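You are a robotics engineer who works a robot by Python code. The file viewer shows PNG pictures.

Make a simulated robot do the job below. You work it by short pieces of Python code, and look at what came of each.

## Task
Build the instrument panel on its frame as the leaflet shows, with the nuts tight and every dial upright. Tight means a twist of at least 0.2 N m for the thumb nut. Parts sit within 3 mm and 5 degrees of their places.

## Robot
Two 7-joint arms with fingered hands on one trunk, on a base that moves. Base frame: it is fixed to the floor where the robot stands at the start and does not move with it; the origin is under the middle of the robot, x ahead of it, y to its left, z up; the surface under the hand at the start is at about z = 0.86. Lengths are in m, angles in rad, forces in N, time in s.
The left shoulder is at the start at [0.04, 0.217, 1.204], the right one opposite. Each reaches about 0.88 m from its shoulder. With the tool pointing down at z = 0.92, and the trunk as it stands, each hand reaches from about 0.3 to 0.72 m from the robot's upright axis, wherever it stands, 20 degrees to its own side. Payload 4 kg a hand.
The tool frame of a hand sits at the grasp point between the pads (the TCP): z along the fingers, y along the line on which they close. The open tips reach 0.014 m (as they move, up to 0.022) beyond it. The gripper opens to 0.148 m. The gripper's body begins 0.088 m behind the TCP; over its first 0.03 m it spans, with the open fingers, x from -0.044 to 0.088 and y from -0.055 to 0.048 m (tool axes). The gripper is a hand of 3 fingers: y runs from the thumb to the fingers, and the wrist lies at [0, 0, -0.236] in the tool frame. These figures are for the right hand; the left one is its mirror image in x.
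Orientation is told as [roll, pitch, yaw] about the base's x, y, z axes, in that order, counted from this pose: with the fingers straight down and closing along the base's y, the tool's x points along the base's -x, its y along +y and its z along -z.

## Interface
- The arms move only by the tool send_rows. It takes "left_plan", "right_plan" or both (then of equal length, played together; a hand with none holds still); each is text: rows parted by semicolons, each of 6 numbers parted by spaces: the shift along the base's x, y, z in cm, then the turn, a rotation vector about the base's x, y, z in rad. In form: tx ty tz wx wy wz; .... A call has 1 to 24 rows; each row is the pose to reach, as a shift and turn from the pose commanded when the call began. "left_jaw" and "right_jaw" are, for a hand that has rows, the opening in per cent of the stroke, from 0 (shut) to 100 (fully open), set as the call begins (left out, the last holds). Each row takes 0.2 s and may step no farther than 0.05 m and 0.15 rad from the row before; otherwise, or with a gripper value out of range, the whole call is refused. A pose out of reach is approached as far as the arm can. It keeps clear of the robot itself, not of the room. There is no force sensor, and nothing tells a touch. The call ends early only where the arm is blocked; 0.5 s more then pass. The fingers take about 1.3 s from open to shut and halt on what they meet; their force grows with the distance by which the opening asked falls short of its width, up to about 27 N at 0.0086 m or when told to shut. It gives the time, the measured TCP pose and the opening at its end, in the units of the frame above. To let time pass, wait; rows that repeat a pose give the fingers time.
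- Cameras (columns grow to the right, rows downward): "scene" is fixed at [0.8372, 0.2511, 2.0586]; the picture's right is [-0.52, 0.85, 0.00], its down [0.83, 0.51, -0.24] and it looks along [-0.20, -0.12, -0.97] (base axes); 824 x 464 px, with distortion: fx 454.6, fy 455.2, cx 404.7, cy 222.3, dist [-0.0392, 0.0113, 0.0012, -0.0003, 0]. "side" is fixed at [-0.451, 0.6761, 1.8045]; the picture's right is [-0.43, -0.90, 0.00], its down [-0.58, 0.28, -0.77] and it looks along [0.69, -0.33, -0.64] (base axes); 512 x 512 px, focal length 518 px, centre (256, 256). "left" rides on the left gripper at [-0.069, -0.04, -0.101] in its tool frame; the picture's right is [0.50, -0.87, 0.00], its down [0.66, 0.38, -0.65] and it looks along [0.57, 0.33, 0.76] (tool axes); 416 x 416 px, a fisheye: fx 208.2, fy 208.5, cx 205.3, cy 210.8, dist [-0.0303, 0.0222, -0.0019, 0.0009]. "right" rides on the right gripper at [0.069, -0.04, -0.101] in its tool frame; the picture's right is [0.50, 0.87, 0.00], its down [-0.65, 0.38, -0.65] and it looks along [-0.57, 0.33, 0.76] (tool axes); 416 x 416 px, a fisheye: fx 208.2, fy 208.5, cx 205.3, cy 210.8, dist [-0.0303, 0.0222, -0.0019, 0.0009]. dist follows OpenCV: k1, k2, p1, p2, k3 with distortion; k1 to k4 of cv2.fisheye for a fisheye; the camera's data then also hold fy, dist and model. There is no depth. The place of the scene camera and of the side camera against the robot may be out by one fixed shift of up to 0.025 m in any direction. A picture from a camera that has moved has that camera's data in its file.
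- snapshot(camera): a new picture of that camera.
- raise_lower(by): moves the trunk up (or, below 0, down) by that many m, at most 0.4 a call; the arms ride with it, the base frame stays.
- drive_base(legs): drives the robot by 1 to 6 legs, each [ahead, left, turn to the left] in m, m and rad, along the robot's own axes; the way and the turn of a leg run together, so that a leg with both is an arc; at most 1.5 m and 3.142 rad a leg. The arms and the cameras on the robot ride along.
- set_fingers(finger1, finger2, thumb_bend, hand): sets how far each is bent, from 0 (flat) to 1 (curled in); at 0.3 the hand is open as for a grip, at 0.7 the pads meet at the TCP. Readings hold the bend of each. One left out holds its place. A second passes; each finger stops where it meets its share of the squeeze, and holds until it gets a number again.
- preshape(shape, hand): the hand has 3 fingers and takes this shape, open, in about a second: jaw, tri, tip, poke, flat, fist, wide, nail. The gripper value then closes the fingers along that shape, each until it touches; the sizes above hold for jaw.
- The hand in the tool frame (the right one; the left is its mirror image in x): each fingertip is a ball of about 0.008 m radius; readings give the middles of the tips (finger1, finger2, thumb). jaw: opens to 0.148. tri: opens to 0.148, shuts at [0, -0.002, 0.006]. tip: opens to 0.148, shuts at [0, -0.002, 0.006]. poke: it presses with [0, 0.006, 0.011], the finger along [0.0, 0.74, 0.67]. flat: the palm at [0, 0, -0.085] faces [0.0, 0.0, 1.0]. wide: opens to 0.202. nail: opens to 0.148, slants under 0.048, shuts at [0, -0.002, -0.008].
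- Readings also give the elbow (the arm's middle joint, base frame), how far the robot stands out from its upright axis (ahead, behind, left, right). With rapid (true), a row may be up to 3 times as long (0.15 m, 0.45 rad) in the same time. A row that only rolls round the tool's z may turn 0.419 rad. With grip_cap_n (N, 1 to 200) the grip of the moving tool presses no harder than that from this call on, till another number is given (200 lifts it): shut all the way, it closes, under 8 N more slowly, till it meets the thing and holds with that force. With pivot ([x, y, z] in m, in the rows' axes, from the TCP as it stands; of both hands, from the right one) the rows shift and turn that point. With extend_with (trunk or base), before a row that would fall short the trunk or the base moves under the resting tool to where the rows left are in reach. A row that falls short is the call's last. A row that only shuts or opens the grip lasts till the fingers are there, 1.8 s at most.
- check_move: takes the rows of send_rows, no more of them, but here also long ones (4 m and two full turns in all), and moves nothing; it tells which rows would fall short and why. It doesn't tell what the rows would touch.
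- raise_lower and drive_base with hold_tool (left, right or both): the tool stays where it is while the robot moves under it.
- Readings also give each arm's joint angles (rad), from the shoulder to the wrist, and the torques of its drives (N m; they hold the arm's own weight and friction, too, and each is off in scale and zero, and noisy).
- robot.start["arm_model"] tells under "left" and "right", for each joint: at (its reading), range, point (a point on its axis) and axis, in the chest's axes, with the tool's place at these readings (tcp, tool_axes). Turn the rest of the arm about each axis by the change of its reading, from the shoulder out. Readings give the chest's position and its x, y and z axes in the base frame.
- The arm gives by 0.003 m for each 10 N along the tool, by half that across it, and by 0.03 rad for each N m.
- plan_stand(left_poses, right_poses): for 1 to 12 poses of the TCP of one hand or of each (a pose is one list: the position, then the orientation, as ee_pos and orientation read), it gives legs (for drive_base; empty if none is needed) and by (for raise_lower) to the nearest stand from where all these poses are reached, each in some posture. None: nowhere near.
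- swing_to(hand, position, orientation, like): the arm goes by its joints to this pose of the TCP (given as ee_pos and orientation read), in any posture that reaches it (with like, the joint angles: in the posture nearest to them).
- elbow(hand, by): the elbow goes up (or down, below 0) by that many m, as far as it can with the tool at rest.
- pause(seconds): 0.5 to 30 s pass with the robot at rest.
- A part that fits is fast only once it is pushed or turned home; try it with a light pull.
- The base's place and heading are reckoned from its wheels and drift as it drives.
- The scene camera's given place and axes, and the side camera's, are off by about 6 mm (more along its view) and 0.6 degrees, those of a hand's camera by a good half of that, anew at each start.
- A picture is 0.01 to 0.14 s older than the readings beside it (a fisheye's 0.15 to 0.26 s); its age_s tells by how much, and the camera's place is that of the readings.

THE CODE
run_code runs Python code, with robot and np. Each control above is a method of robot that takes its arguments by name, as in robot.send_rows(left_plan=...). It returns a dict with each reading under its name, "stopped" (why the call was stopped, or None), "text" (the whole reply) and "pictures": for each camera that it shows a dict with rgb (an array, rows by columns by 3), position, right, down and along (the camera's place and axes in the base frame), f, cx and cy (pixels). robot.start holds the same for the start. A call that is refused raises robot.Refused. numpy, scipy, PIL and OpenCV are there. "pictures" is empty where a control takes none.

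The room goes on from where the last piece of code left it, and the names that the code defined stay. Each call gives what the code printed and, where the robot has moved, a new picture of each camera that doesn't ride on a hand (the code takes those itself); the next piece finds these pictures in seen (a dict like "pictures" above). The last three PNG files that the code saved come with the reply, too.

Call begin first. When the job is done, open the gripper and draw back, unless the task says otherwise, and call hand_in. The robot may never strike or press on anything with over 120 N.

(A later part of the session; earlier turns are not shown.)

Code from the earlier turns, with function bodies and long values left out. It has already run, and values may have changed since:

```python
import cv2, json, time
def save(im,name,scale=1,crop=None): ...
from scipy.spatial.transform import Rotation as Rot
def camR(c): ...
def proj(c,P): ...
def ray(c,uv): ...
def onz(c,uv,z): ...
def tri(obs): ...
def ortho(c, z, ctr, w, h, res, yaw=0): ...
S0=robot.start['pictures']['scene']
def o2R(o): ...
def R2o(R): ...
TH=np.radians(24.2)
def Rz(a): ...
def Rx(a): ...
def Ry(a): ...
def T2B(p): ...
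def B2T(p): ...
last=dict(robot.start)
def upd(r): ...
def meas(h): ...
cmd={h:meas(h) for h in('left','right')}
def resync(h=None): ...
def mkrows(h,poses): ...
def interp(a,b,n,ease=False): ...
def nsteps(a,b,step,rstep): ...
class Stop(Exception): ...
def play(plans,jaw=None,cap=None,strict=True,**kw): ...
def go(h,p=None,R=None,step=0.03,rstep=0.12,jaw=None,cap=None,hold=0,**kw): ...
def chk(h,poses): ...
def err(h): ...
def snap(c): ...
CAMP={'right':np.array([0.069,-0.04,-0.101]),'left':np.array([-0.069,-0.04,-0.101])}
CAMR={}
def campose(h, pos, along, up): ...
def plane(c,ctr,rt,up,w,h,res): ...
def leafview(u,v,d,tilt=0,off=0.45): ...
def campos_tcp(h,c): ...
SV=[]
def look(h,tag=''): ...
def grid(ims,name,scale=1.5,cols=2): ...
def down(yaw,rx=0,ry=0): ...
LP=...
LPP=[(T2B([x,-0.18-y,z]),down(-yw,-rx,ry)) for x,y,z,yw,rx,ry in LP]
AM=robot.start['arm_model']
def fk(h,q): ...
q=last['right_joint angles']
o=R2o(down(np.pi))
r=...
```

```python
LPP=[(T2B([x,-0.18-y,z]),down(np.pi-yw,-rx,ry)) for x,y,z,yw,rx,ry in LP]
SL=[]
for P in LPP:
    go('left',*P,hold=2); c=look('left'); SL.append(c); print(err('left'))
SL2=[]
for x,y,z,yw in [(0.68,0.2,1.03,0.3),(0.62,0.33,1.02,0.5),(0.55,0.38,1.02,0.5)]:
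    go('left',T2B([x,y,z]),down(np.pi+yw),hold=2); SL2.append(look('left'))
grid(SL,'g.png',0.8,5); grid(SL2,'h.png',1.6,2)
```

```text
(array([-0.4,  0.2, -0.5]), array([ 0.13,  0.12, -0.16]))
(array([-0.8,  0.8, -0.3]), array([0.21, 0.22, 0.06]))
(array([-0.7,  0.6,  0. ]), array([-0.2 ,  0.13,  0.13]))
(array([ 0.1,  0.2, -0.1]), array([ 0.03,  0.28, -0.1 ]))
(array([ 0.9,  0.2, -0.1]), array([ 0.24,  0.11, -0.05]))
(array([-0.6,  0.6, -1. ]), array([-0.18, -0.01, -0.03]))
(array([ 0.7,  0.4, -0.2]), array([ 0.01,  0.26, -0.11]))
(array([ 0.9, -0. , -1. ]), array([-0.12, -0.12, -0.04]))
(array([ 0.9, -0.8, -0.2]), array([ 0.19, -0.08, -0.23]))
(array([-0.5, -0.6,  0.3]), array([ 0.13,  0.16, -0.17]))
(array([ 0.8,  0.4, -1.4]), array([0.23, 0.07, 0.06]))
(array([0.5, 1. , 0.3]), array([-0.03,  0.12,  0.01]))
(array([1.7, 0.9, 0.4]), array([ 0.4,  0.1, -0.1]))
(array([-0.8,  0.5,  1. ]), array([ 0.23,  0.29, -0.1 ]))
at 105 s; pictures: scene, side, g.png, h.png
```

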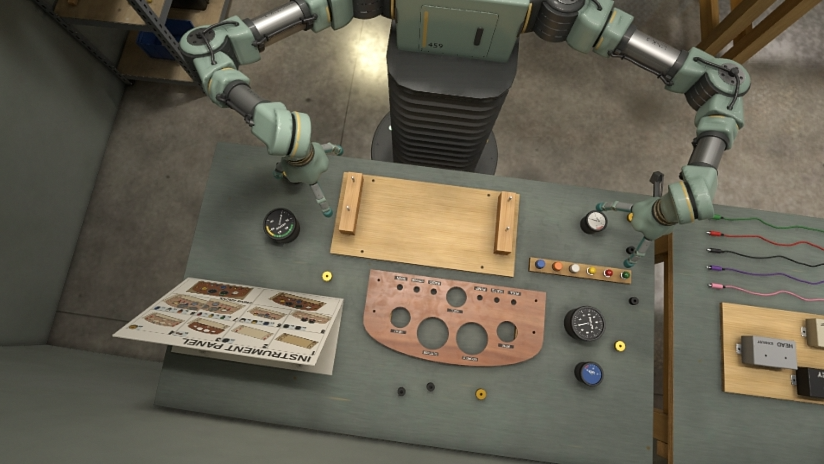

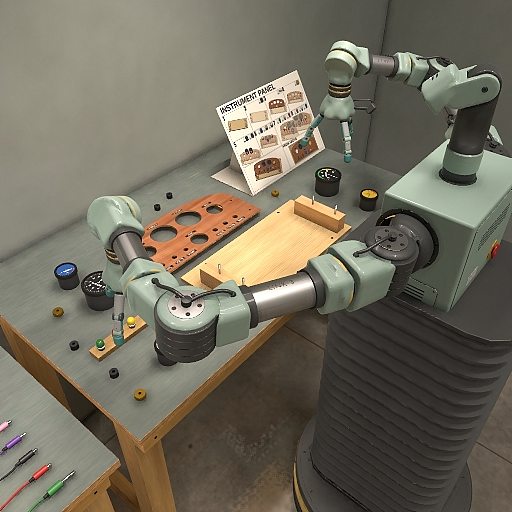

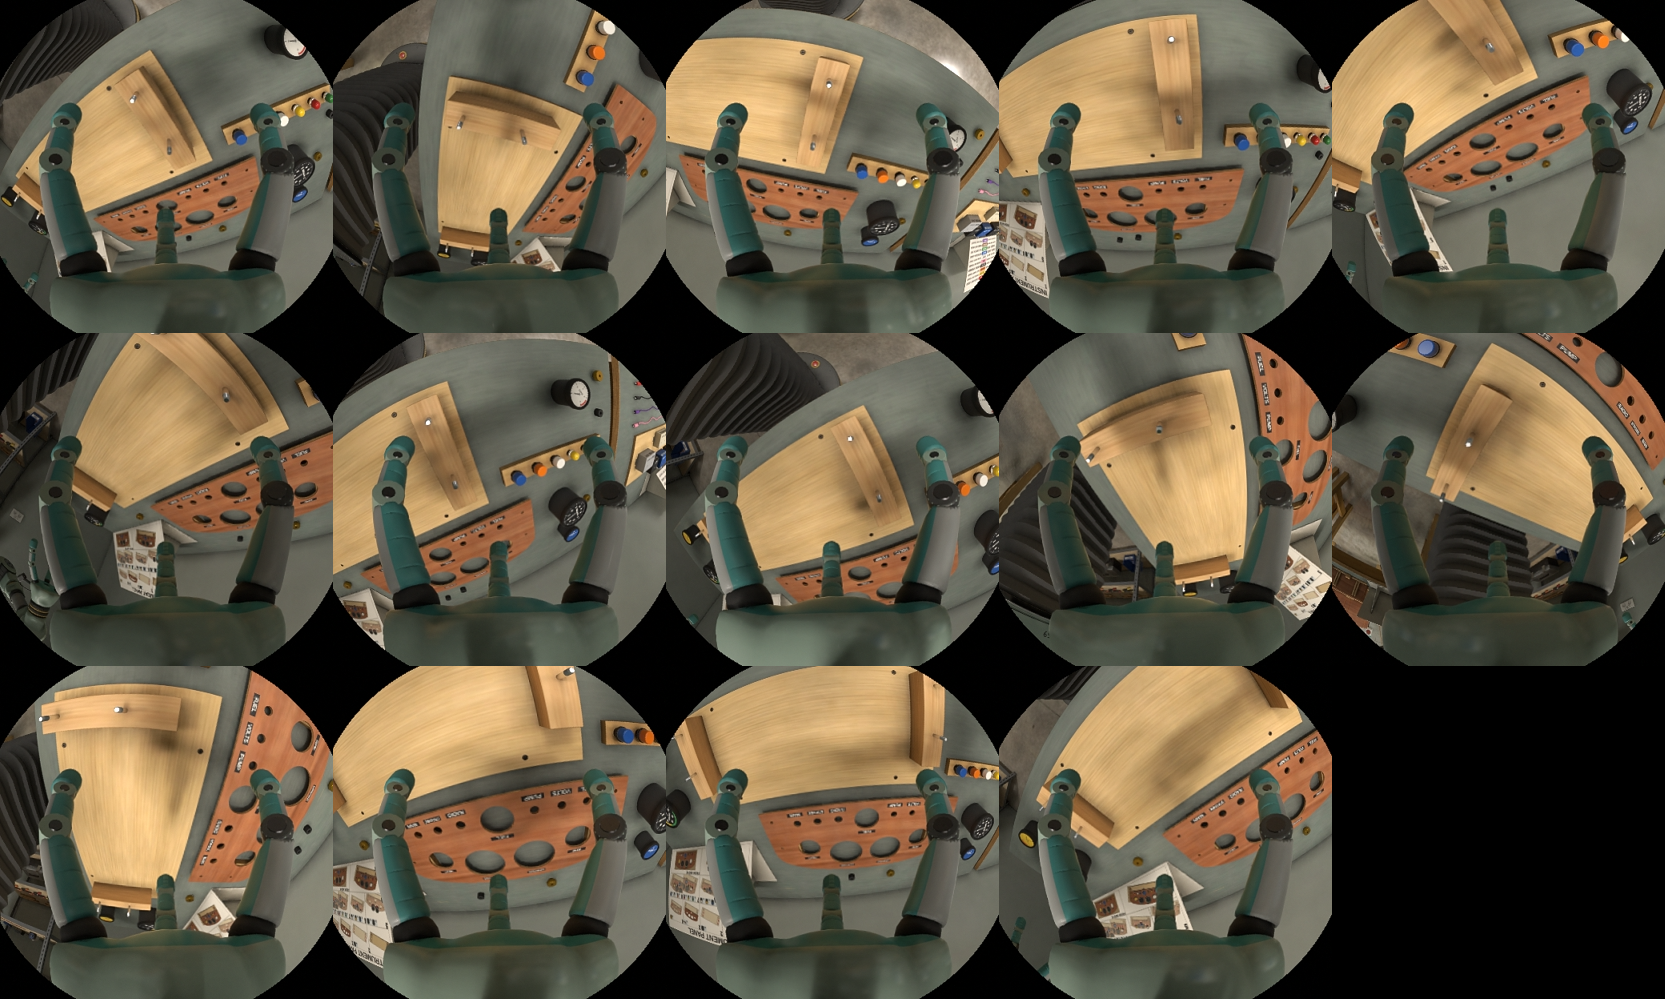

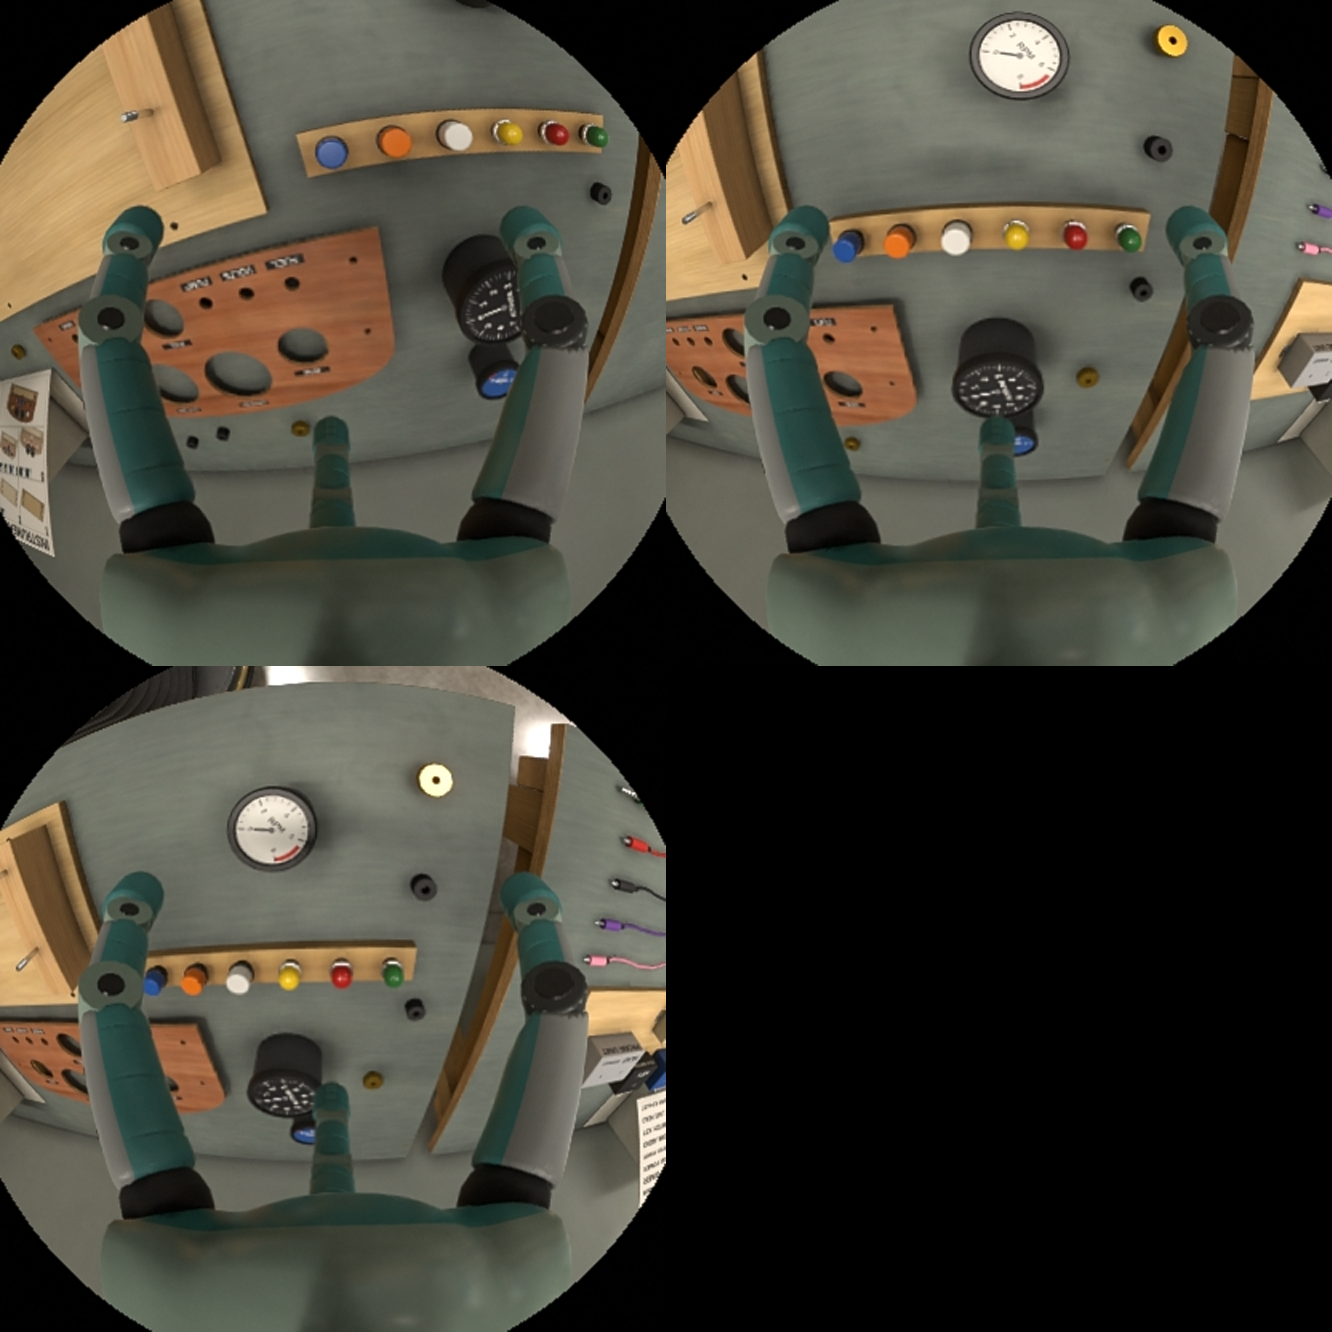

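```python
from scipy.optimize import least_squares
from scipy import ndimage as ndi
def sp(x,y): return np.array([200+(x+0.5)/3-0.5,130+(y+0.5)/3-0.5])
F0={}
for n,(x,y,z) in dict(sRN=(519.5,152,.869),sRF=(486,364,.869),sLN=(866,195,.869),sLF=(846,411,.869),hRN=(536,450,.88),hRF=(522,543,.88),hLN=(1008,512,.88),hLF=(1001,607,.88),
   k6=(599,470,.88),k5=(650,478,.88),k4=(701,484,.88),k3=(839,502,.88),k2=(890,509,.88),k1=(941,516,.88)).items():
    F0[n]=onz(S0,sp(x,y),z)
def patch(c,P,w,res=0.0004):
    return ortho(c,P[2],P[:2],w,w,res,TH)
def pix2w(P,w,res,u,v):
    N=int(round(w/res)); du=(u-(N-1)/2)*res; dv=(v-(N-1)/2)*res
    return P+T2B([-dv,-du,0])
def darkblob(c,P,rad,search=0.012):
    d=P-c['position']; d/=np.linalg.norm(d)
    if d@c['along']<np.cos(1.02) or -d[2]<0.5: return None
    uv=proj(c,P)
    if not(8<uv[0]<408 and 8<uv[1]<408): return None
    res=0.0004; w=2*(search+rad+0.006)
    im=patch(c,P,w,res).astype(float); g=im[...,0]
    s=rad/res
    dog=ndi.gaussian_filter(g,s*1.6)-ndi.gaussian_filter(g,s*0.6)
    N=len(g); yy,xx=np.mgrid[:N,:N]; m=np.hypot(xx-(N-1)/2,yy-(N-1)/2)*res<search
    v,u=np.unravel_index(np.argmax(np.where(m,dog,-1e9)),g.shape)
    for it in range(4):
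        r=np.hypot(xx-u,yy-v)*res; ring=(r>rad+0.0025)&(r<rad+0.005)
        col=im[ring]; bg=np.median(col,0)
        if bg[0]<90 or bg[0]<bg[2]*1.3 or np.percentile(col[:,0],3)<0.72*bg[0]: return None
        wgt=np.clip(bg[0]*0.9-g,0,None)*(r<rad+0.0025)
        if wgt.max()<0.2*bg[0]: return None
        u=(wgt*xx).sum()/wgt.sum(); v=(wgt*yy).sum()/wgt.sum()
    return proj(c,pix2w(P,w,res,u,v))
RAD={n:(0.0035 if n[0]=='s' else 0.003 if n[0]=='h' else 0.0065) for n in F0}
VIEWS=SV+SL
def detect(views,F,search,camf=lambda c:c):
    O=[]
    for i,c in enumerate(views):
        for n,P in F.items():
            uv=darkblob(camf(c),P,RAD[n],search)
            if uv is not None: O.append((i,n,uv))
    return O
O=detect(VIEWS,F0,0.016)
for n in F0:
    ob=[(VIEWS[i],uv) for i,m,uv in O if m==n]
    if len(ob)>2:
        p,e=tri(ob); print(n,len(ob),B2T(F0[n]).round(4),B2T(p).round(4),np.abs(e).max())
```

```text
sRN 13 [ 0.4729 -0.2533  0.869 ] [ 0.4625 -0.2606  0.8689] 3.7
sRF 18 [ 0.6718 -0.2543  0.869 ] [ 0.6632 -0.2606  0.8714] 4.5
sLN 15 [0.4733 0.0662 0.869 ] [0.4646 0.0617 0.8713] 11.5
sLF 23 [0.6729 0.0654 0.869 ] [0.6622 0.0607 0.8723] 4.6
hRN 17 [ 0.7424 -0.1989  0.88  ] [ 0.7366 -0.2047  0.8767] 3.6
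hRF 7 [ 0.8221 -0.1996  0.88  ] [ 0.8149 -0.2039  0.8792] 4.8
hLN 7 [0.7438 0.2097 0.88  ] [0.7321 0.2058 0.8811] 3.9
hLF 3 [0.8238 0.2088 0.88  ] [0.8041 0.2006 0.8858] 1.5
k6 17 [ 0.7525 -0.1428  0.88  ] [ 0.7453 -0.1482  0.8789] 3.4
k5 17 [ 0.7537 -0.0984  0.88  ] [ 0.7446 -0.1041  0.8791] 3.9
k4 17 [ 0.7532 -0.0543  0.88  ] [ 0.7443 -0.0597  0.8796] 4.3
k3 14 [0.7535 0.0648 0.88  ] [0.7454 0.0604 0.8783] 4.4
k2 13 [0.7539 0.1087 0.88  ] [0.7446 0.1053 0.8785] 5.1
k1 8 [0.7543 0.1527 0.88  ] [0.7449 0.1501 0.8783] 3.4
at 105 s; pictures: none, as the robot has not moved
```

```python
for h,S in (('right',SV),('left',SL)):
    CAMR[h]=Rot.from_matrix([camR(c)@c['meas'][1] for c in S]).mean().as_matrix()
    print(h,np.mean([c['meas'][1].T@(c['position']-c['meas'][0]) for c in S],0),CAMR[h].round(4))
    a=np.array([c['meas'][0]-c['cmd'][0] for c in S])*1e3; b=np.array([campos_tcp(h,c)[0]-c['cmd'][0] for c in S])*1e3
    print(a.mean(0),a.std(0),b.mean(0),b.std(0),(a-b).std(0))
    a=np.degrees([Rot.from_matrix(c['meas'][1]@c['cmd'][1].T).as_rotvec() for c in S]); b=np.degrees([Rot.from_matrix(campos_tcp(h,c)[1]@c['cmd'][1].T).as_rotvec() for c in S])
    print(a.mean(0),a.std(0),b.mean(0),b.std(0),(a-b).std(0))
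OFF={h:np.mean([(c['meas'][0]+campos_tcp(h,c)[0])/2-c['cmd'][0] for c in S],0) for h,S in (('right',SV),('left',SL))}
def mkcam(c,p,R,mp,mR):
    d={k:c[k] for k in('rgb','f','fy','cx','cy','dist','model')}
    M=mR@R.T; d.update(position=p+R@mp,right=M[0],down=M[1],along=M[2],tcp=p,R=R,h=c['h']); return d
def rv(v): return Rot.from_rotvec(v).as_matrix()
def BA(views,O,F,free=True,sp_=0.0004,sr_=0.002):
    names=list(F); nv=len(views)
    def unpack(x):
        M={h:(CAMP[h]+x[6*i:6*i+3],CAMR[h]@rv(x[6*i+3:6*i+6])) for i,h in enumerate(('right','left'))}
        FF={n:F[n]+x[12+3*i:15+3*i] for i,n in enumerate(names)}
        dv=x[12+3*len(names):].reshape(-1,6) if free else np.zeros((nv,6))
        cams=[mkcam(c,c['cmd'][0]+OFF[c['h']]+dv[i,:3],rv(dv[i,3:])@c['cmd'][1],*M[c['h']]) for i,c in enumerate(views)]
        return M,FF,dv,cams
    byv=[[(n,uv) for j,n,uv in O if j==i] for i in range(nv)]
    def f(x):
        M,FF,dv,cams=unpack(x)
        e=[((proj(cams[i],np.array([FF[n] for n,uv in b]))-np.array([uv for n,uv in b]))/np.array([0.25 if n[0]=='s' else 0.4 for n,uv in b])[:,None]).ravel() for i,b in enumerate(byv) if b]
        e+=[x[0:3]/0.004,x[6:9]/0.004,x[3:6]/0.008,x[9:12]/0.008]
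        if free: e+=[dv[:,:3].ravel()/sp_,dv[:,3:].ravel()/sr_]
        return np.concatenate(e)
    s=least_squares(f,np.zeros(12+3*len(names)+(6*nv if free else 0)),loss='soft_l1',f_scale=2,x_scale=0.001,max_nfev=30)
    M,FF,dv,cams=unpack(s.x)
    e=np.array([proj(cams[i],FF[n])-uv for i,n,uv in O]); print('rms',e.std(),'med',np.median(np.abs(e)),'max',np.abs(e).max())
    print('mount',(s.x[:12]*1e3).round(2)); 
    try: print('sd',(np.sqrt(np.diag(np.linalg.inv(s.jac.T@s.jac)))[:12]*1e3).round(2))
    except Exception: pass
    return M,FF,dv,cams
F1={n:tri([(VIEWS[i],uv) for i,m,uv in O if m==n])[0] for n in F0}
M,FF,dv,cams=BA(VIEWS,O,F1,False)
O=detect(cams,FF,0.004); print(len(O))
M,FF,dv,cams=BA(VIEWS,O,FF,False)
M,FF,dv,cams=BA(VIEWS,O,FF,True); print(dv.std(0)*1e3)
for n in FF: print(n,B2T(FF[n]).round(4))
```

```text
right [ 0.06855828 -0.03996581 -0.10049748] [[ 5.001e-01  8.660e-01  4.000e-04]
 [-6.551e-01  3.786e-01 -6.538e-01]
 [-5.663e-01  3.267e-01  7.566e-01]]
[ 1.13733428 -1.2287808   2.35      ] [0.61475172 0.88547568 0.78444703] [ 1.35809622 -1.24897781  1.88155537] [0.93755009 1.21047884 0.63643879] [0.63058451 0.83111566 0.72735474]
[ 0.01181895  0.10712148 -0.03524402] [0.14558025 0.13874414 0.12339547] [ 0.00332299  0.09169658 -0.02618048] [0.16190974 0.13376543 0.12201763] [0.08764727 0.06574416 0.05824657]
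left [-0.06937879 -0.03916318 -0.10089494] [[ 5.004e-01 -8.658e-01  3.000e-04]
 [ 6.552e-01  3.785e-01 -6.538e-01]
 [ 5.659e-01  3.273e-01  7.567e-01]]
[ 0.17929981  0.30638551 -0.2       ] [0.79243507 0.49970365 0.60827625] [ 0.16512004 -0.67648802 -0.26202991] [0.80371592 1.04871639 0.81559095] [0.7618626  0.95961324 0.54469349]
[ 0.0917457   0.11904252 -0.06002895] [0.17167667 0.12026808 0.09557847] [ 0.12087849  0.13985424 -0.06657489] [0.1186904  0.11745256 0.09051018] [0.07087178 0.07000672 0.04724486]
rms 1.3858334380882167 med 0.5947374423667924 max 11.86057194030164
mount [  0.28   5.31  -1.84  -0.55  -0.68  -8.34  -3.88   0.5   -2.96  -1.32
 -11.34  -3.14]
sd [0.34 0.35 0.49 1.1  1.27 0.68 0.37 0.35 0.43 1.1  1.39 0.83]
181
rms 1.124501939619605 med 0.5316314056303639 max 4.04870389114744
mount [  0.65   4.73  -1.05   0.92   0.48  -7.49  -3.95   1.03  -2.71  -3.07
 -10.73  -1.52]
sd [0.36 0.38 0.49 1.16 1.4  0.72 0.37 0.33 0.43 0.99 1.41 0.77]
rms 0.18519817912777123 med 0.10326710804505979 max 0.7245821237917625
mount [ 0.4   4.43 -0.73  1.91  0.36 -5.89 -2.97  0.09 -2.9   0.13 -7.62 -1.21]
sd [0.43 0.41 0.71 1.37 1.48 1.3  0.46 0.4  0.7  1.3  1.63 1.41]
[0.74398264 0.73815253 0.30604079 2.41343831 2.76723223 9.40401409]
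sRN [ 0.4622 -0.2581  0.8733]
sRF [ 0.6619 -0.2586  0.875 ]
sLN [0.4629 0.0615 0.8747]
sLF [0.6624 0.0608 0.8753]
hRN [ 0.7312 -0.204   0.8845]
hRF [ 0.8104 -0.2039  0.8854]
hLN [0.7318 0.2053 0.8851]
hLF [0.8086 0.2041 0.8879]
k6 [ 0.7422 -0.1473  0.8841]
k5 [ 0.7424 -0.1032  0.8839]
k4 [ 0.7425 -0.0591  0.8841]
k3 [0.7427 0.0605 0.8843]
k2 [0.7431 0.1046 0.8841]
k1 [0.7434 0.1487 0.884 ]
at 105 s; pictures: none, as the robot has not moved
```

```python
M,FF,dv,cams=BA(VIEWS,O,FF,True,0.0007,0.01)
yw=[p[3] for p in LP]*2
for i,c in enumerate(VIEWS):
    print(c['h'],yw[i],sum(j==i for j,_,_ in O),(B2T(dv[i,:3])*1e3).round(1),(B2T(dv[i,3:])*1e3).round(1),c['age_s'])
for n in FF: print(n,B2T(FF[n]).round(4))
```

```text
rms 0.12094572708825634 med 0.06587323761667108 max 0.6426839378814293
mount [ 0.39  4.1  -0.76  1.26  0.01 -4.13 -2.65 -0.01 -2.86  0.78 -5.53 -1.17]
sd [0.62 0.62 1.13 3.11 3.29 3.17 0.68 0.61 1.14 3.11 3.4  3.28]
right 0 7 [ 0.4 -0.9 -0.2] [-1.4 -3.   0.5] 0.156
right 0.8 6 [ 0.4  0.6 -0.1] [ -0.8   4.2 -15. ] 0.183
right -0.8 4 [-0.   0.2  0.1] [-0.3  0.9 13. ] 0.172
right -0.4 6 [-0.1  0.8 -0. ] [-0.9  5.4 -6.1] 0.185
right 0.0 5 [ 0.1  0.4 -0. ] [ 2.9 -1.4 -1.6] 0.161
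right 0.3 6 [ 0.3 -0.2  0.2] [ -3.5 -12.4  -5.7] 0.156
right -0.3 3 [-0.3 -0.4  0.3] [-6.  -2.6 -2.2] 0.18
right 0.0 7 [ 0.3 -1.  -0.4] [-9.1 -1.7 -4.8] 0.175
right 1.4 4 [-0.2  0.4 -0. ] [-5.   8.1 -6.1] 0.165
right 2.1 4 [-0.2 -0.4 -0.2] [-4.2  2.9 -8.1] 0.159
right 0.9 5 [-0.7 -0.3 -0. ] [-1.3  7.9 19.4] 0.184
right -0.3 7 [-0.6  0.8 -0.2] [-0.8  4.5 14.6] 0.176
right -0.4 9 [0.2 0.1 0. ] [ 3.5 -5.4 -0.4] 0.171
right 0.2 10 [ 0.  -0.3  0.9] [-1.  -2.9  0.4] 0.182
left 0 10 [-0.1  1.2  0.8] [ 4.9 -3.6  0. ] 0.194
left 0.8 5 [ 0.2  1.1 -0.4] [ 6.  -3.1 20.7] 0.204
left -0.8 8 [ 0.4  0.3 -0.4] [  0.4  -0.9 -15.5] 0.193
left -0.4 10 [-1.   0.3  0.6] [3.2 7.1 8.8] 0.206
left 0.0 8 [ 0.4 -0.2 -0.3] [ 3.8 -1.5  5.4] 0.184
left 0.3 6 [ 0.4 -0.2 -0.1] [ 0.6 -1.   3. ] 0.195
left -0.3 5 [ 0.7 -0.9 -0.3] [-21.7  -6.9  -8.4] 0.204
left 0.0 6 [ 0.2 -0.9 -0.1] [-3.4  4.1  0.3] 0.197
left 1.4 4 [-0.1 -0.2 -0. ] [-1.7  2.5 12.5] 0.188
left 2.1 5 [-0.1 -0.5 -0.1] [-0.7  1.3 10.2] 0.199
left 0.9 7 [-0.6  0.7 -0.3] [  2.8   3.7 -24.2] 0.207
left -0.3 7 [-0.4 -0.1  0.7] [ -0.3  -1.  -21.3] 0.199
left -0.4 7 [ 0.4  0.  -0.1] [  3.9 -10.3  -1.7] 0.21
left 0.2 10 [-0.1 -0.1  0.1] [ 4.3 -0.6  0.7] 0.205
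sRN [ 0.4621 -0.2585  0.8735]
sRF [ 0.6621 -0.259   0.8744]
sLN [0.4627 0.0612 0.8743]
sLF [0.6626 0.0609 0.8745]
hRN [ 0.7316 -0.2043  0.8838]
hRF [ 0.811  -0.2043  0.8845]
hLN [0.7327 0.206  0.8836]
hLF [0.8115 0.2055 0.8853]
k6 [ 0.7425 -0.1475  0.8834]
k5 [ 0.7428 -0.1034  0.8832]
k4 [ 0.743  -0.0593  0.8833]
k3 [0.7434 0.0607 0.8832]
k2 [0.7436 0.1048 0.8833]
k1 [0.7438 0.1489 0.8831]
at 105 s; pictures: none, as the robot has not moved
```

```python
def wait(t=0.5): return upd(robot.pause(seconds=t))
TV=[]
go('left',T2B([0.55,0.12,1.06]),down(np.pi+0.3))
for yw0 in (-0.4,0.8):
    go('left',T2B([0.58,0.09,1.02]),down(np.pi+yw0))
    go('left',R=down(np.pi+0.2),hold=2); TV.append(look('left')); print(last['left_joint angles'])
    wait(); TV.append(look('left')); print(last['left_joint angles'])
    wait(1.0); TV.append(look('left'))
def nomcam(c): return mkcam(c,c['cmd'][0]+OFF[c['h']],c['cmd'][1],*M[c['h']])
for c in TV:
    o=detect([nomcam(c)],FF,0.008); print({n:(uv-proj(nomcam(c),FF[n])).round(2).tolist() for i,n,uv in o if n in('sLN','sLF','k1','k4','hLN')})
```

```text
[1.587, 0.67, -1.454, 1.813, -2.239, 2.091, 2.21]
[1.587, 0.67, -1.454, 1.813, -2.239, 2.091, 2.21]
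[1.587, 0.672, -1.456, 1.817, -2.239, 2.087, 2.208]
[1.587, 0.672, -1.456, 1.817, -2.241, 2.087, 2.21]
{'sLN': [-1.88, 2.36], 'sLF': [1.12, 0.37], 'hLN': [1.47, -1.69], 'k4': [2.59, 1.21], 'k1': [1.77, -0.96]}
{'sLN': [0.28, 0.19], 'sLF': [-0.6, 0.19], 'hLN': [-0.66, 0.36], 'k4': [-0.89, 0.19], 'k1': [-0.76, 0.3]}
{'sLN': [0.1, 0.29], 'sLF': [-0.48, 0.16], 'hLN': [-0.46, 0.17], 'k4': [-0.61, 0.26], 'k1': [-0.61, 0.23]}
{'sLN': [-0.55, 0.69], 'sLF': [-0.55, 0.3], 'hLN': [-0.49, 0.23], 'k4': [-0.47, 0.42], 'k1': [-0.59, 0.2]}
{'sLN': [-0.32, 0.24], 'sLF': [-0.43, 0.12], 'hLN': [-0.34, -0.03], 'k4': [-0.44, 0.38], 'k1': [-0.42, 0.07]}
{'sLN': [-0.21, 0.25], 'sLF': [-0.37, 0.14], 'hLN': [-0.28, 0.04], 'k4': [-0.44, 0.39], 'k1': [-0.38, 0.09]}
at 117 s; pictures: scene, side
```

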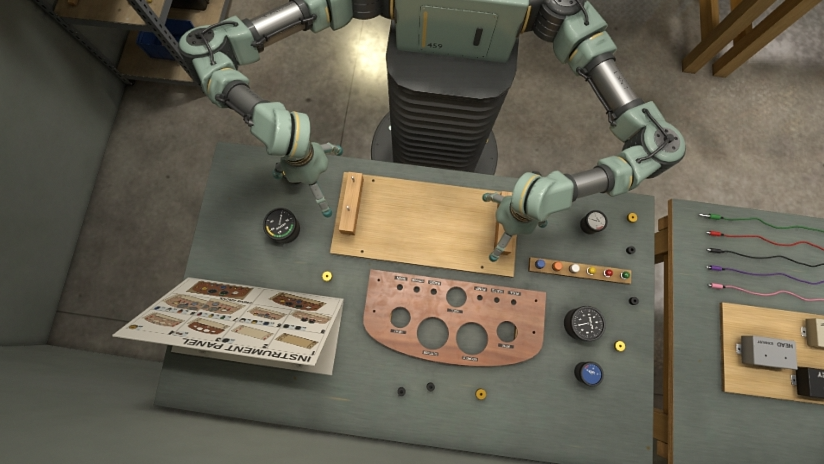

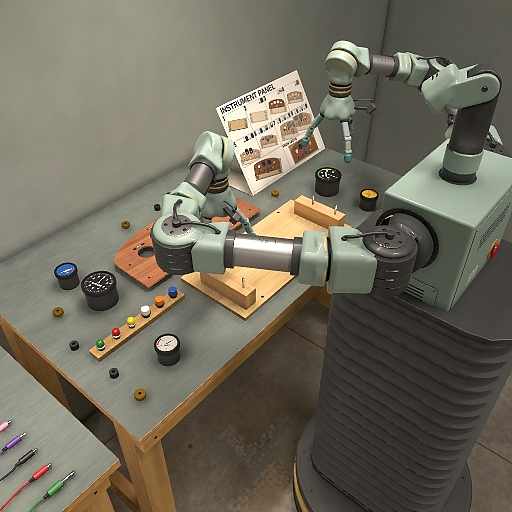

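```python
def look(h,tag='',w=0.8):
    if w: wait(w)
    c=snap(h); c['h']=h; c['cmd']=cmd[h]; c['meas']=meas(h); c['tips']=np.array(last[h+'_fingertips']); c['tag']=tag; c['off']=OFF[h].copy()
    return c
t0=time.time()
SL=[]
for P in LPP:
    go('left',*P,step=0.04,rstep=0.14); SL.append(look('left'))
go('left',T2B([0.55,0.25,1.1]),down(np.pi))
SV=[]
for x,y,z,yw,rx,ry in LP:
    go('right',T2B([x,y,z]),down(yw,rx,ry),step=0.04,rstep=0.14); SV.append(look('right'))
go('right',T2B([0.55,-0.36,1.1]),down(0))
print(time.time()-t0)
OFF={h:np.mean([(c['meas'][0]+campos_tcp(h,c)[0])/2-c['cmd'][0] for c in S],0) for h,S in (('right',SV),('left',SL))}; print(OFF)
VIEWS=SV+SL
O=detect([nomcam(c) for c in VIEWS],FF,0.005); print(len(O))
M,FF,dv,cams=BA(VIEWS,O,FF,False)
M,FF,dv,cams=BA(VIEWS,O,FF,True,0.0004,0.002); print(dv.std(0)*1e3)
for n in FF: print(n,B2T(FF[n]).round(4))
```

```text
85.99374842643738
{'right': array([ 0.00114536, -0.00154663,  0.00214321]), 'left': array([ 0.00062649, -0.00049076,  0.00034331])}
189
rms 0.5890873340690126 med 0.3333414835705071 max 1.8595411262892299
mount [-0.22  4.22  0.39  1.9   0.05 -1.99 -0.9   0.83 -1.2   1.43 -2.67  0.23]
sd [0.27 0.27 0.36 0.86 0.99 0.58 0.34 0.31 0.35 0.92 1.25 0.63]
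rms 0.13498218824795957 med 0.08455540049291699 max 0.7481926925716209
mount [-0.26  4.16  0.56  2.17 -0.76 -1.99 -1.42  0.84 -1.09  0.61 -4.02 -0.3 ]
sd [0.37 0.35 0.62 1.17 1.34 1.1  0.41 0.37 0.62 1.23 1.49 1.17]
[0.42320374 0.31103739 0.3803494  1.40543122 2.32258513 1.59884648]
sRN [ 0.4626 -0.2584  0.8737]
sRF [ 0.6618 -0.2589  0.8738]
sLN [0.4633 0.0606 0.8739]
sLF [0.6623 0.0603 0.874 ]
hRN [ 0.7313 -0.2043  0.8831]
hRF [ 0.8101 -0.2045  0.8838]
hLN [0.7325 0.2048 0.8825]
hLF [0.8127 0.2047 0.8827]
k6 [ 0.7423 -0.1475  0.8824]
k5 [ 0.7423 -0.1035  0.8824]
k4 [ 0.7427 -0.0597  0.8823]
k3 [0.7429 0.0601 0.8823]
k2 [0.7431 0.104  0.8823]
k1 [0.7434 0.1479 0.8821]
at 196 s; pictures: scene, side
```

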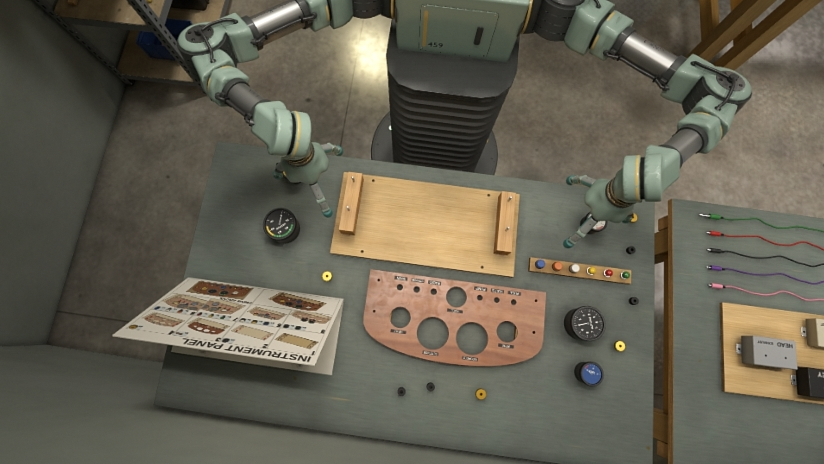

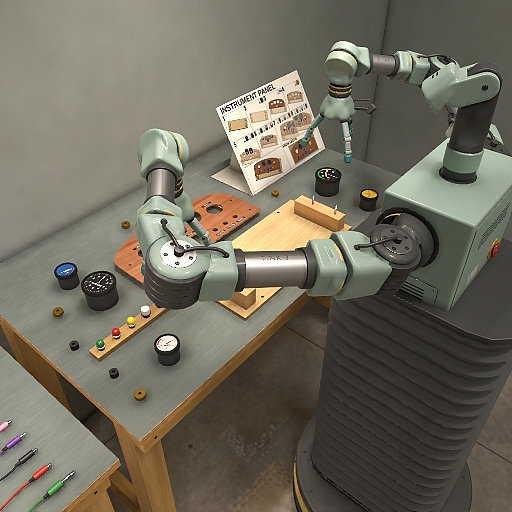

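```python
def vpose(c,wp=0.6,wr=0.9):
    h=c['h']; p0=c['cmd'][0]+c['off']; R0_=c['cmd'][1]; pc,Rc=campos_tcp(h,c)
    dp=(c['meas'][0]+pc)/2-p0; dr=(Rot.from_matrix(c['meas'][1]@R0_.T).as_rotvec()+Rot.from_matrix(Rc@R0_.T).as_rotvec())/2
    if np.linalg.norm(dp)>0.002: wp=1;wr=1
    return p0+wp*dp,rv(wr*dr)@R0_
for c in VIEWS: c['off']=OFF[c['h']].copy()
V2=[]
for c in VIEWS:
    d=dict(c); d['cmd']=vpose(c); V2.append(d)
for h in OFF: cmd[h]=(cmd[h][0]+OFF[h],cmd[h][1]); OFF[h]=np.zeros(3)
M,FF,dv,cams=BA(V2,O,FF,False)
M,FF,dv,cams=BA(V2,O,FF,True,0.0003,0.001); print(dv.std(0)*1e3)
for n in FF: print(n,B2T(FF[n]).round(4))
def cal(c):
    d=mkcam(c,*vpose(c),*M[c['h']]); d['tips']=c['tips']; return d
def view(c,P,w,N=300,up=None):
    # virtual pinhole crop centred on P, w metres wide at P
    d=P-c['position']; L=np.linalg.norm(d); d=d/L
    up=np.array([0,0,1.]) if up is None else np.array(up,float)
    if abs(d@up)>0.995: up=T2B([1,0,0])
    rt=np.cross(d,up); rt/=np.linalg.norm(rt); u=np.cross(rt,d)
    v=dict(position=c['position'],right=rt,down=-u,along=d,f=N/w*L,cx=(N-1)/2,cy=(N-1)/2)
    v['rgb']=plane(c,P,rt,u,w,w,w/N); return v
def circ(ctr,r,n=48,R=None):
    a=np.linspace(0,2*np.pi,n+1); q=np.stack([r*np.cos(a),r*np.sin(a),0*a],-1)
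    return ctr+(q if R is None else q@R.T)
def draw(v,pts,col=(255,0,0)):
    im=np.ascontiguousarray(v['rgb']); uv=proj(v,np.atleast_2d(pts))
    if len(uv)==1: cv2.drawMarker(im,tuple(int(round(x)) for x in uv[0]),col,cv2.MARKER_CROSS,9,1)
    else: cv2.polylines(im,[np.round(uv*16).astype(np.int32)],False,col,1,cv2.LINE_AA,4)
    v['rgb']=im
cy_=-0.099
ST={n:T2B([x,cy_+s*0.205,0.935]) for n,x,s in(('RN',0.487,-1),('RF',0.567,-1),('LN',0.487,1),('LF',0.567,1))}
vs=[view(cams[i],ST['RN'],0.06) for i in(0,1,2,8,9)]+[view(cams[i],ST['RF'],0.06) for i in(0,1,2,8,12)]+[view(cams[14+i],ST['LN'],0.06) for i in(0,1,2,8,9)]+[view(cams[14+i],ST['LF'],0.06) for i in(0,1,2,8,12)]
grid(vs,'g.png',1,5)
```

```text
rms 0.27422944023135487 med 0.15278759248852225 max 1.5621520267926883
mount [-0.35  4.46  0.92 -0.86 -3.95 -4.97 -1.22  0.63 -0.63  0.77 -2.37  0.92]
sd [0.25 0.25 0.31 0.77 0.88 0.51 0.26 0.25 0.3  0.76 0.98 0.55]
rms 0.13056413814861184 med 0.07139517584717225 max 1.173245116361727
mount [-0.14  4.43  0.95 -0.67 -3.31 -4.77 -1.47  0.47 -0.43  0.99 -3.53  0.29]
sd [0.31 0.3  0.47 0.92 1.07 0.76 0.33 0.3  0.47 0.92 1.16 0.83]
[0.19536864 0.2214185  0.164407   0.37586757 0.48473347 0.30364551]
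sRN [ 0.4619 -0.2585  0.8728]
sRF [ 0.6616 -0.2591  0.8725]
sLN [0.4629 0.0609 0.873 ]
sLF [0.6624 0.0605 0.8726]
hRN [ 0.7313 -0.2045  0.8816]
hRF [ 0.8104 -0.2048  0.8822]
hLN [0.7327 0.2054 0.8809]
hLF [0.8137 0.2055 0.8804]
k6 [ 0.7424 -0.1477  0.8809]
k5 [ 0.7425 -0.1036  0.8808]
k4 [ 0.7429 -0.0597  0.8807]
k3 [0.7432 0.0603 0.8807]
k2 [0.7435 0.1044 0.8807]
k1 [0.7435 0.1483 0.8806]
at 196 s; pictures: g.png
```

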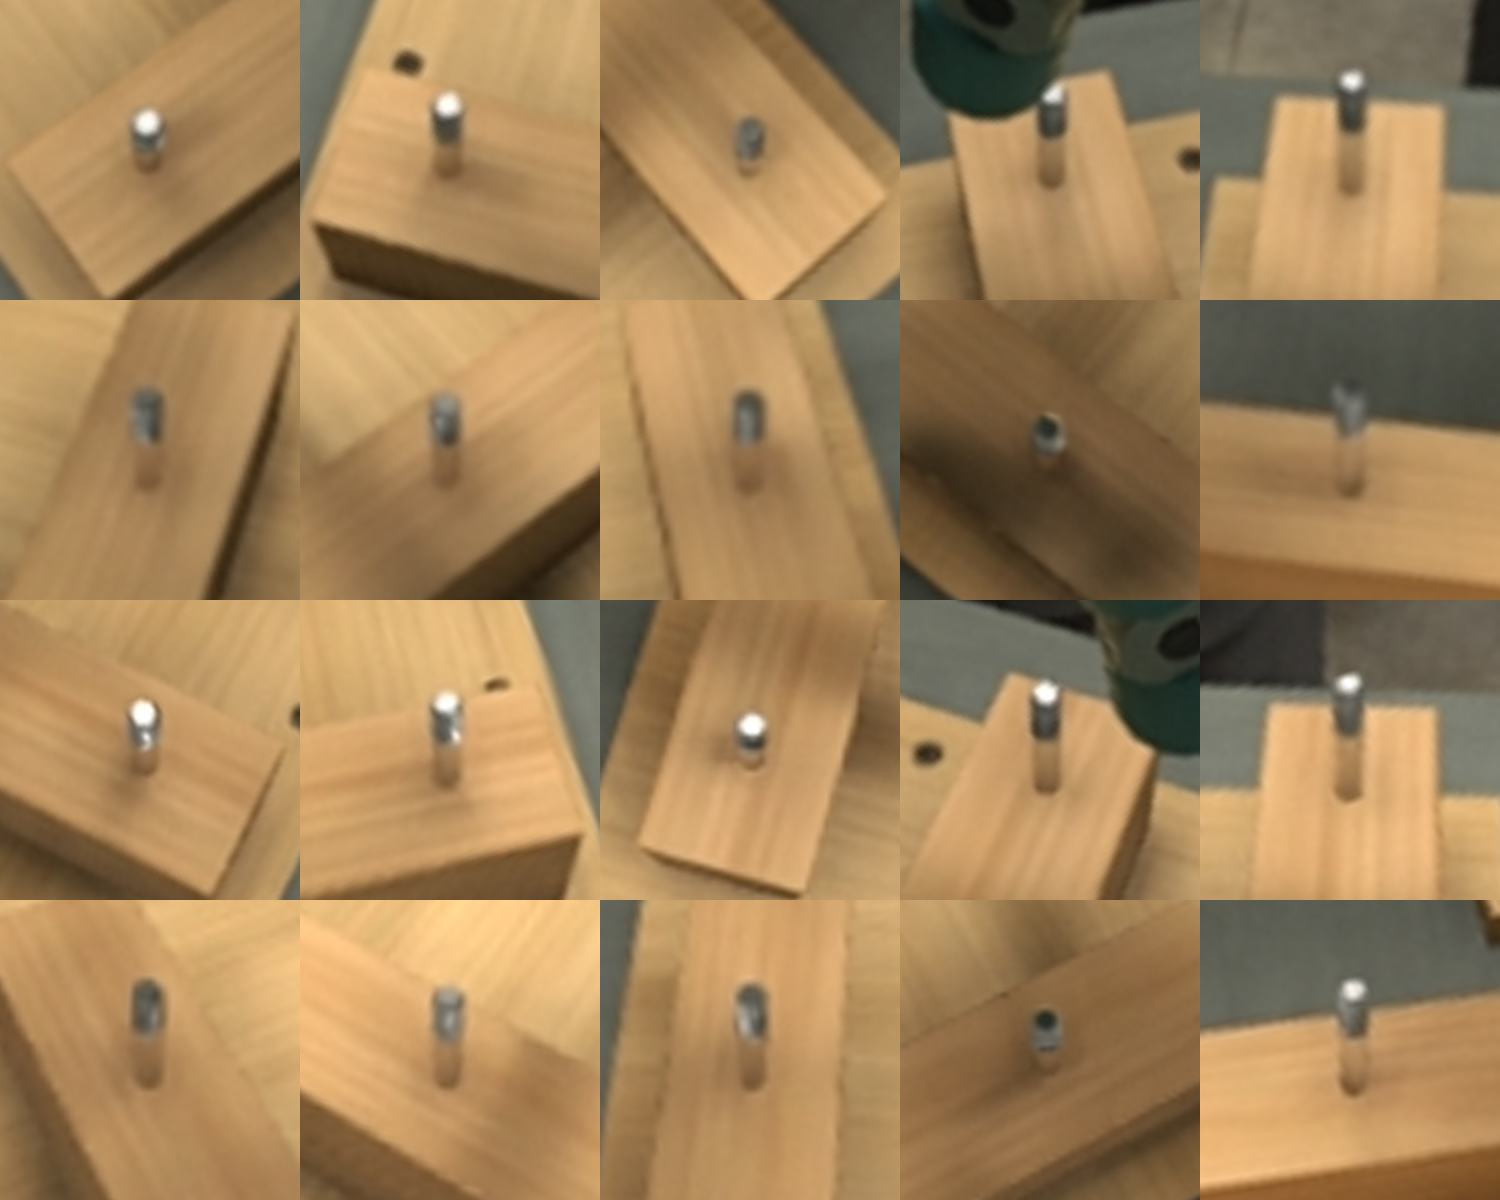

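```python
def gp(i,x,y,N=300): return (vs[i],np.array([x%N,y%N],float))
def T(ob,n=''):
    p,e=tri(ob); print(n,B2T(p).round(4),np.abs(e).max()); return p
T([gp(0,147,122),gp(1,448,104),gp(2,750,129),gp(4,1351,80)],'RN tip')
T([gp(5,147,398),gp(6,445,403),gp(7,749,400),gp(8,1047,428)],'RF tip')
T([gp(10,143,712),gp(11,446,703),gp(12,751,724),gp(13,1045,691),gp(14,1349,683)],'LN tip')
T([gp(15,148,990),gp(16,449,996),gp(17,751,996),gp(18,1046,1019),gp(19,1353,989)],'LF tip')
T([gp(0,147,160),gp(1,448,167),gp(2,750,163),gp(3,1052,176),gp(4,1351,185)],'RN foot')
T([gp(10,145,762),gp(11,446,775),gp(12,751,756),gp(13,1047,783),gp(14,1349,791)],'LN foot')
T([gp(0,107,298),gp(1,313,221),gp(2,886,193),gp(4,1276,97)],'R corner')
T([gp(10,213,895),gp(11,582,833),gp(12,641,847),gp(14,1437,709)],'L corner')
def mosaic(cs,z,ctr,w,h,res):
    ims=[ortho(c,z,ctr,w,h,res,TH) for c in cs]; return ims
ims=[ortho(cams[i],0.8808,T2B([0.8,0.0,0]),0.52,0.26,0.0005,TH) for i in(13,26,11,25)]
grid(ims,'g.png',0.8,2)
```

```text
RN tip [ 0.4867 -0.3036  0.9552] 1.4
RF tip [ 0.5662 -0.3037  0.9544] 1.1
LN tip [0.4879 0.1059 0.9552] 2.5
LF tip [0.5673 0.1058 0.9545] 3.2
RN foot [ 0.4867 -0.3035  0.9234] 1.2
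LN foot [0.488  0.1058 0.9233] 1.5
R corner [ 0.4629 -0.3219  0.9225] 2.3
L corner [0.4631 0.124  0.9213] 4.8
at 196 s; pictures: g.png
```

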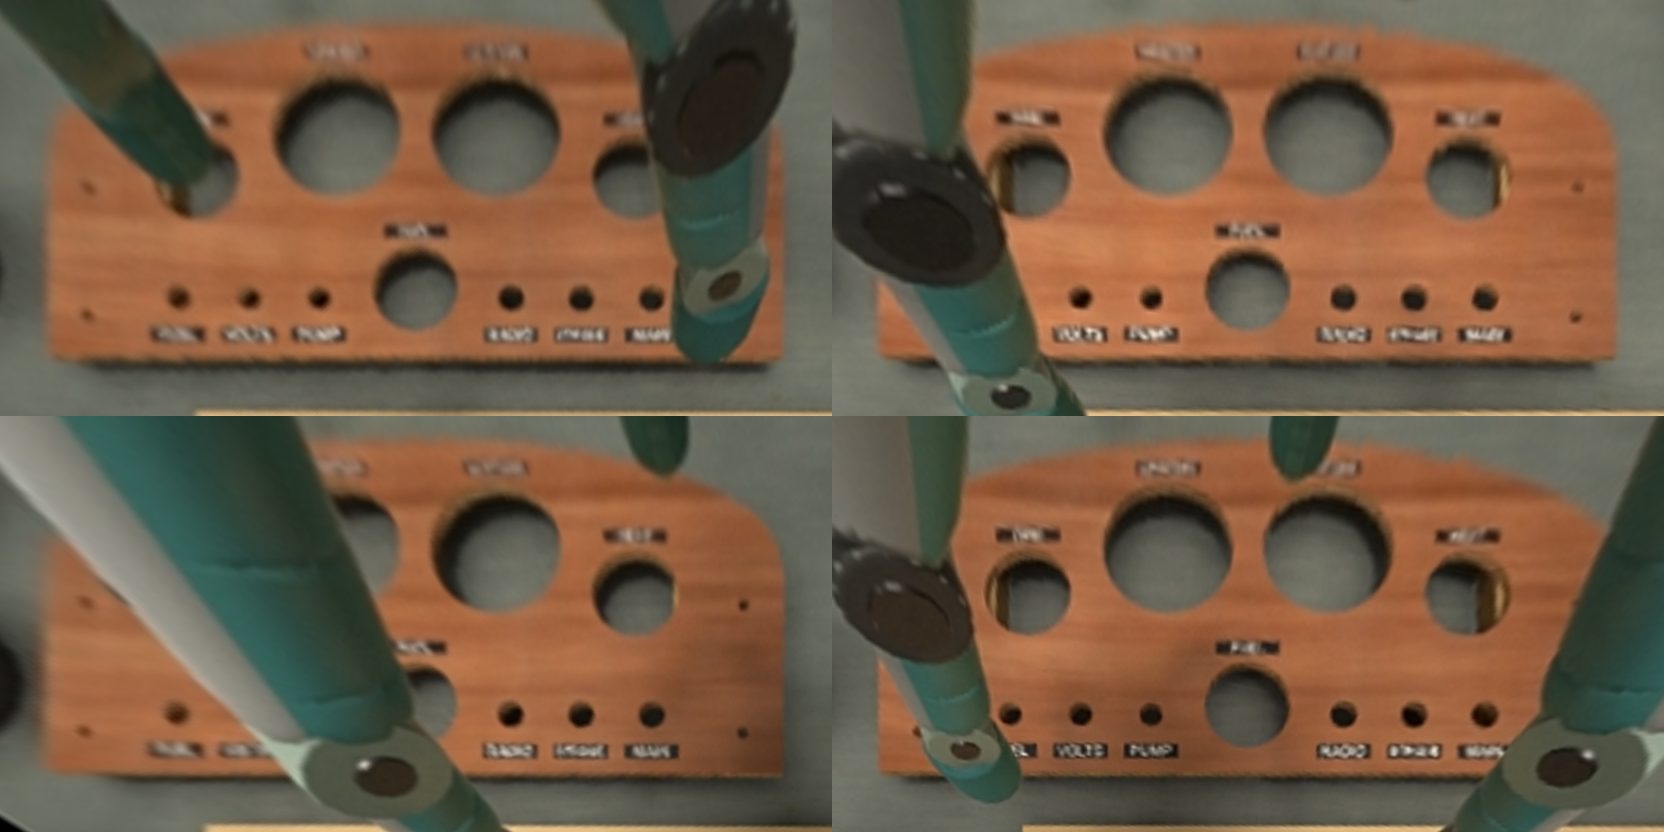

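```python
STUD={'RN':T2B([0.4867,-0.3037,0.9548]),'RF':T2B([0.5664,-0.3039,0.9548]),'LN':T2B([0.4878,0.1059,0.9548]),'LF':T2B([0.5674,0.1057,0.9548])}
ZB=0.9225
ob=[(FF[n],darkblob(S0,F0[n],RAD[n],0.004)) for n in FF]; ob=[o for o in ob if o[1] is not None]
ob+=[(STUD['RN'],sp(458,144)),(STUD['RF'],sp(443,233)),(STUD['LN'],sp(932,204)),(STUD['LF'],sp(925,295))]
def modcam(c,x):
    d=dict(c); Mx=camR(c)@rv(x[3:]); d.update(position=c['position']+x[:3],right=Mx[0],down=Mx[1],along=Mx[2]); return d
s=least_squares(lambda x:np.r_[(proj(modcam(S0,x),np.array([o[0] for o in ob]))-np.array([o[1] for o in ob])).ravel()/0.25,x[:3]/0.015,x[3:]/0.01],np.zeros(6),loss='soft_l1')
XS=s.x; print(len(ob),XS,s.fun.round(1))
def scene(): return modcam(snap('scene'),XS)
SC=modcam(S0,XS)
PARTS={}
for n,(x,y,z) in dict(sp1=(1293,359,.873),sp2=(1301,512,.873),sp3=(692,770,.873),sp4=(604,785,.873),n1=(1298,262,.872),n2=(1260,648,.872),n3=(843,792,.872),n4=(381,438,.872),
    white=(1189,272,.912),alt=(1163,580,.922),blue=(1174,731,.912),yellow=(275,118,.912),speed=(241,281,.922),
    kb=(1020,401,.89),ko=(1072,408,.89),kw=(1125,413,.89),ly=(1175,421,.89),lr=(1226,428,.89),lg=(1277,435,.89)).items():
    PARTS[n]=onz(SC,sp(x,y),z); print(n,B2T(PARTS[n]).round(4))
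```

```text
9 [-0.01452287 -0.02110907  0.01164545 -0.01059585  0.00577106 -0.00129613] [ 0.6  1.3  0.5  1.4 -0.3  0.5  0.5 -1.9 -0.1  0.9 -0.5 -1.4 -0.4 -1.5
  0.1  0.3 -0.3 -0.5 -1.  -1.4  0.8 -1.1  0.6 -0.1]
sp1 [0.5626 0.4586 0.873 ]
sp2 [0.6983 0.4683 0.873 ]
sp3 [ 0.9775 -0.0381  0.873 ]
sp4 [ 0.9986 -0.1095  0.873 ]
n1 [0.4713 0.4624 0.872 ]
n2 [0.8188 0.4355 0.872 ]
n3 [0.9792 0.0891 0.872 ]
n4 [ 0.7376 -0.3414  0.872 ]
white [0.5058 0.3456 0.912 ]
alt [0.7749 0.3292 0.922 ]
blue [0.8944 0.3476 0.912 ]
yellow [ 0.4708 -0.4768  0.912 ]
speed [ 0.6242 -0.4753  0.922 ]
kb [0.6353 0.2098 0.89  ]
ko [0.6356 0.2557 0.89  ]
kw [0.634  0.3025 0.89  ]
ly [0.6354 0.3468 0.89  ]
lr [0.6358 0.392  0.89  ]
lg [0.6361 0.4373 0.89  ]
at 196 s; pictures: none, as the robot has not moved
```

```python
NV=[]
for x,y,z,yw in [(0.54,0.45,0.96,0.5),(0.53,0.45,0.96,-0.5),(0.50,0.47,0.96,1.3),(0.66,0.45,0.98,0.5)]:
    P=(T2B([x,y,z]),down(np.pi+yw))
    if not NV: go('left',P[0]+[0,0,0.08],P[1])
    go('left',*P); NV.append(cal(look('left'))); print(last['left_joint angles'])
vs=[view(c,PARTS['sp1'],0.06) for c in NV]+[view(c,PARTS['n1'],0.06) for c in NV]+[view(c,PARTS['lg'],0.06) for c in NV]
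grid(vs,'g.png',1.2,4)
```

```text
[1.538, 1.304, -1.592, 1.48, -2.152, 1.834, 1.674]
[1.58, 1.326, -1.658, 1.517, -2.128, 1.798, 0.7]
[1.421, 1.417, -1.48, 1.564, -2.162, 1.82, 2.447]
[1.56, 0.913, -1.58, 0.827, -2.168, 1.881, 1.382]
at 212 s; pictures: scene, side, g.png
```

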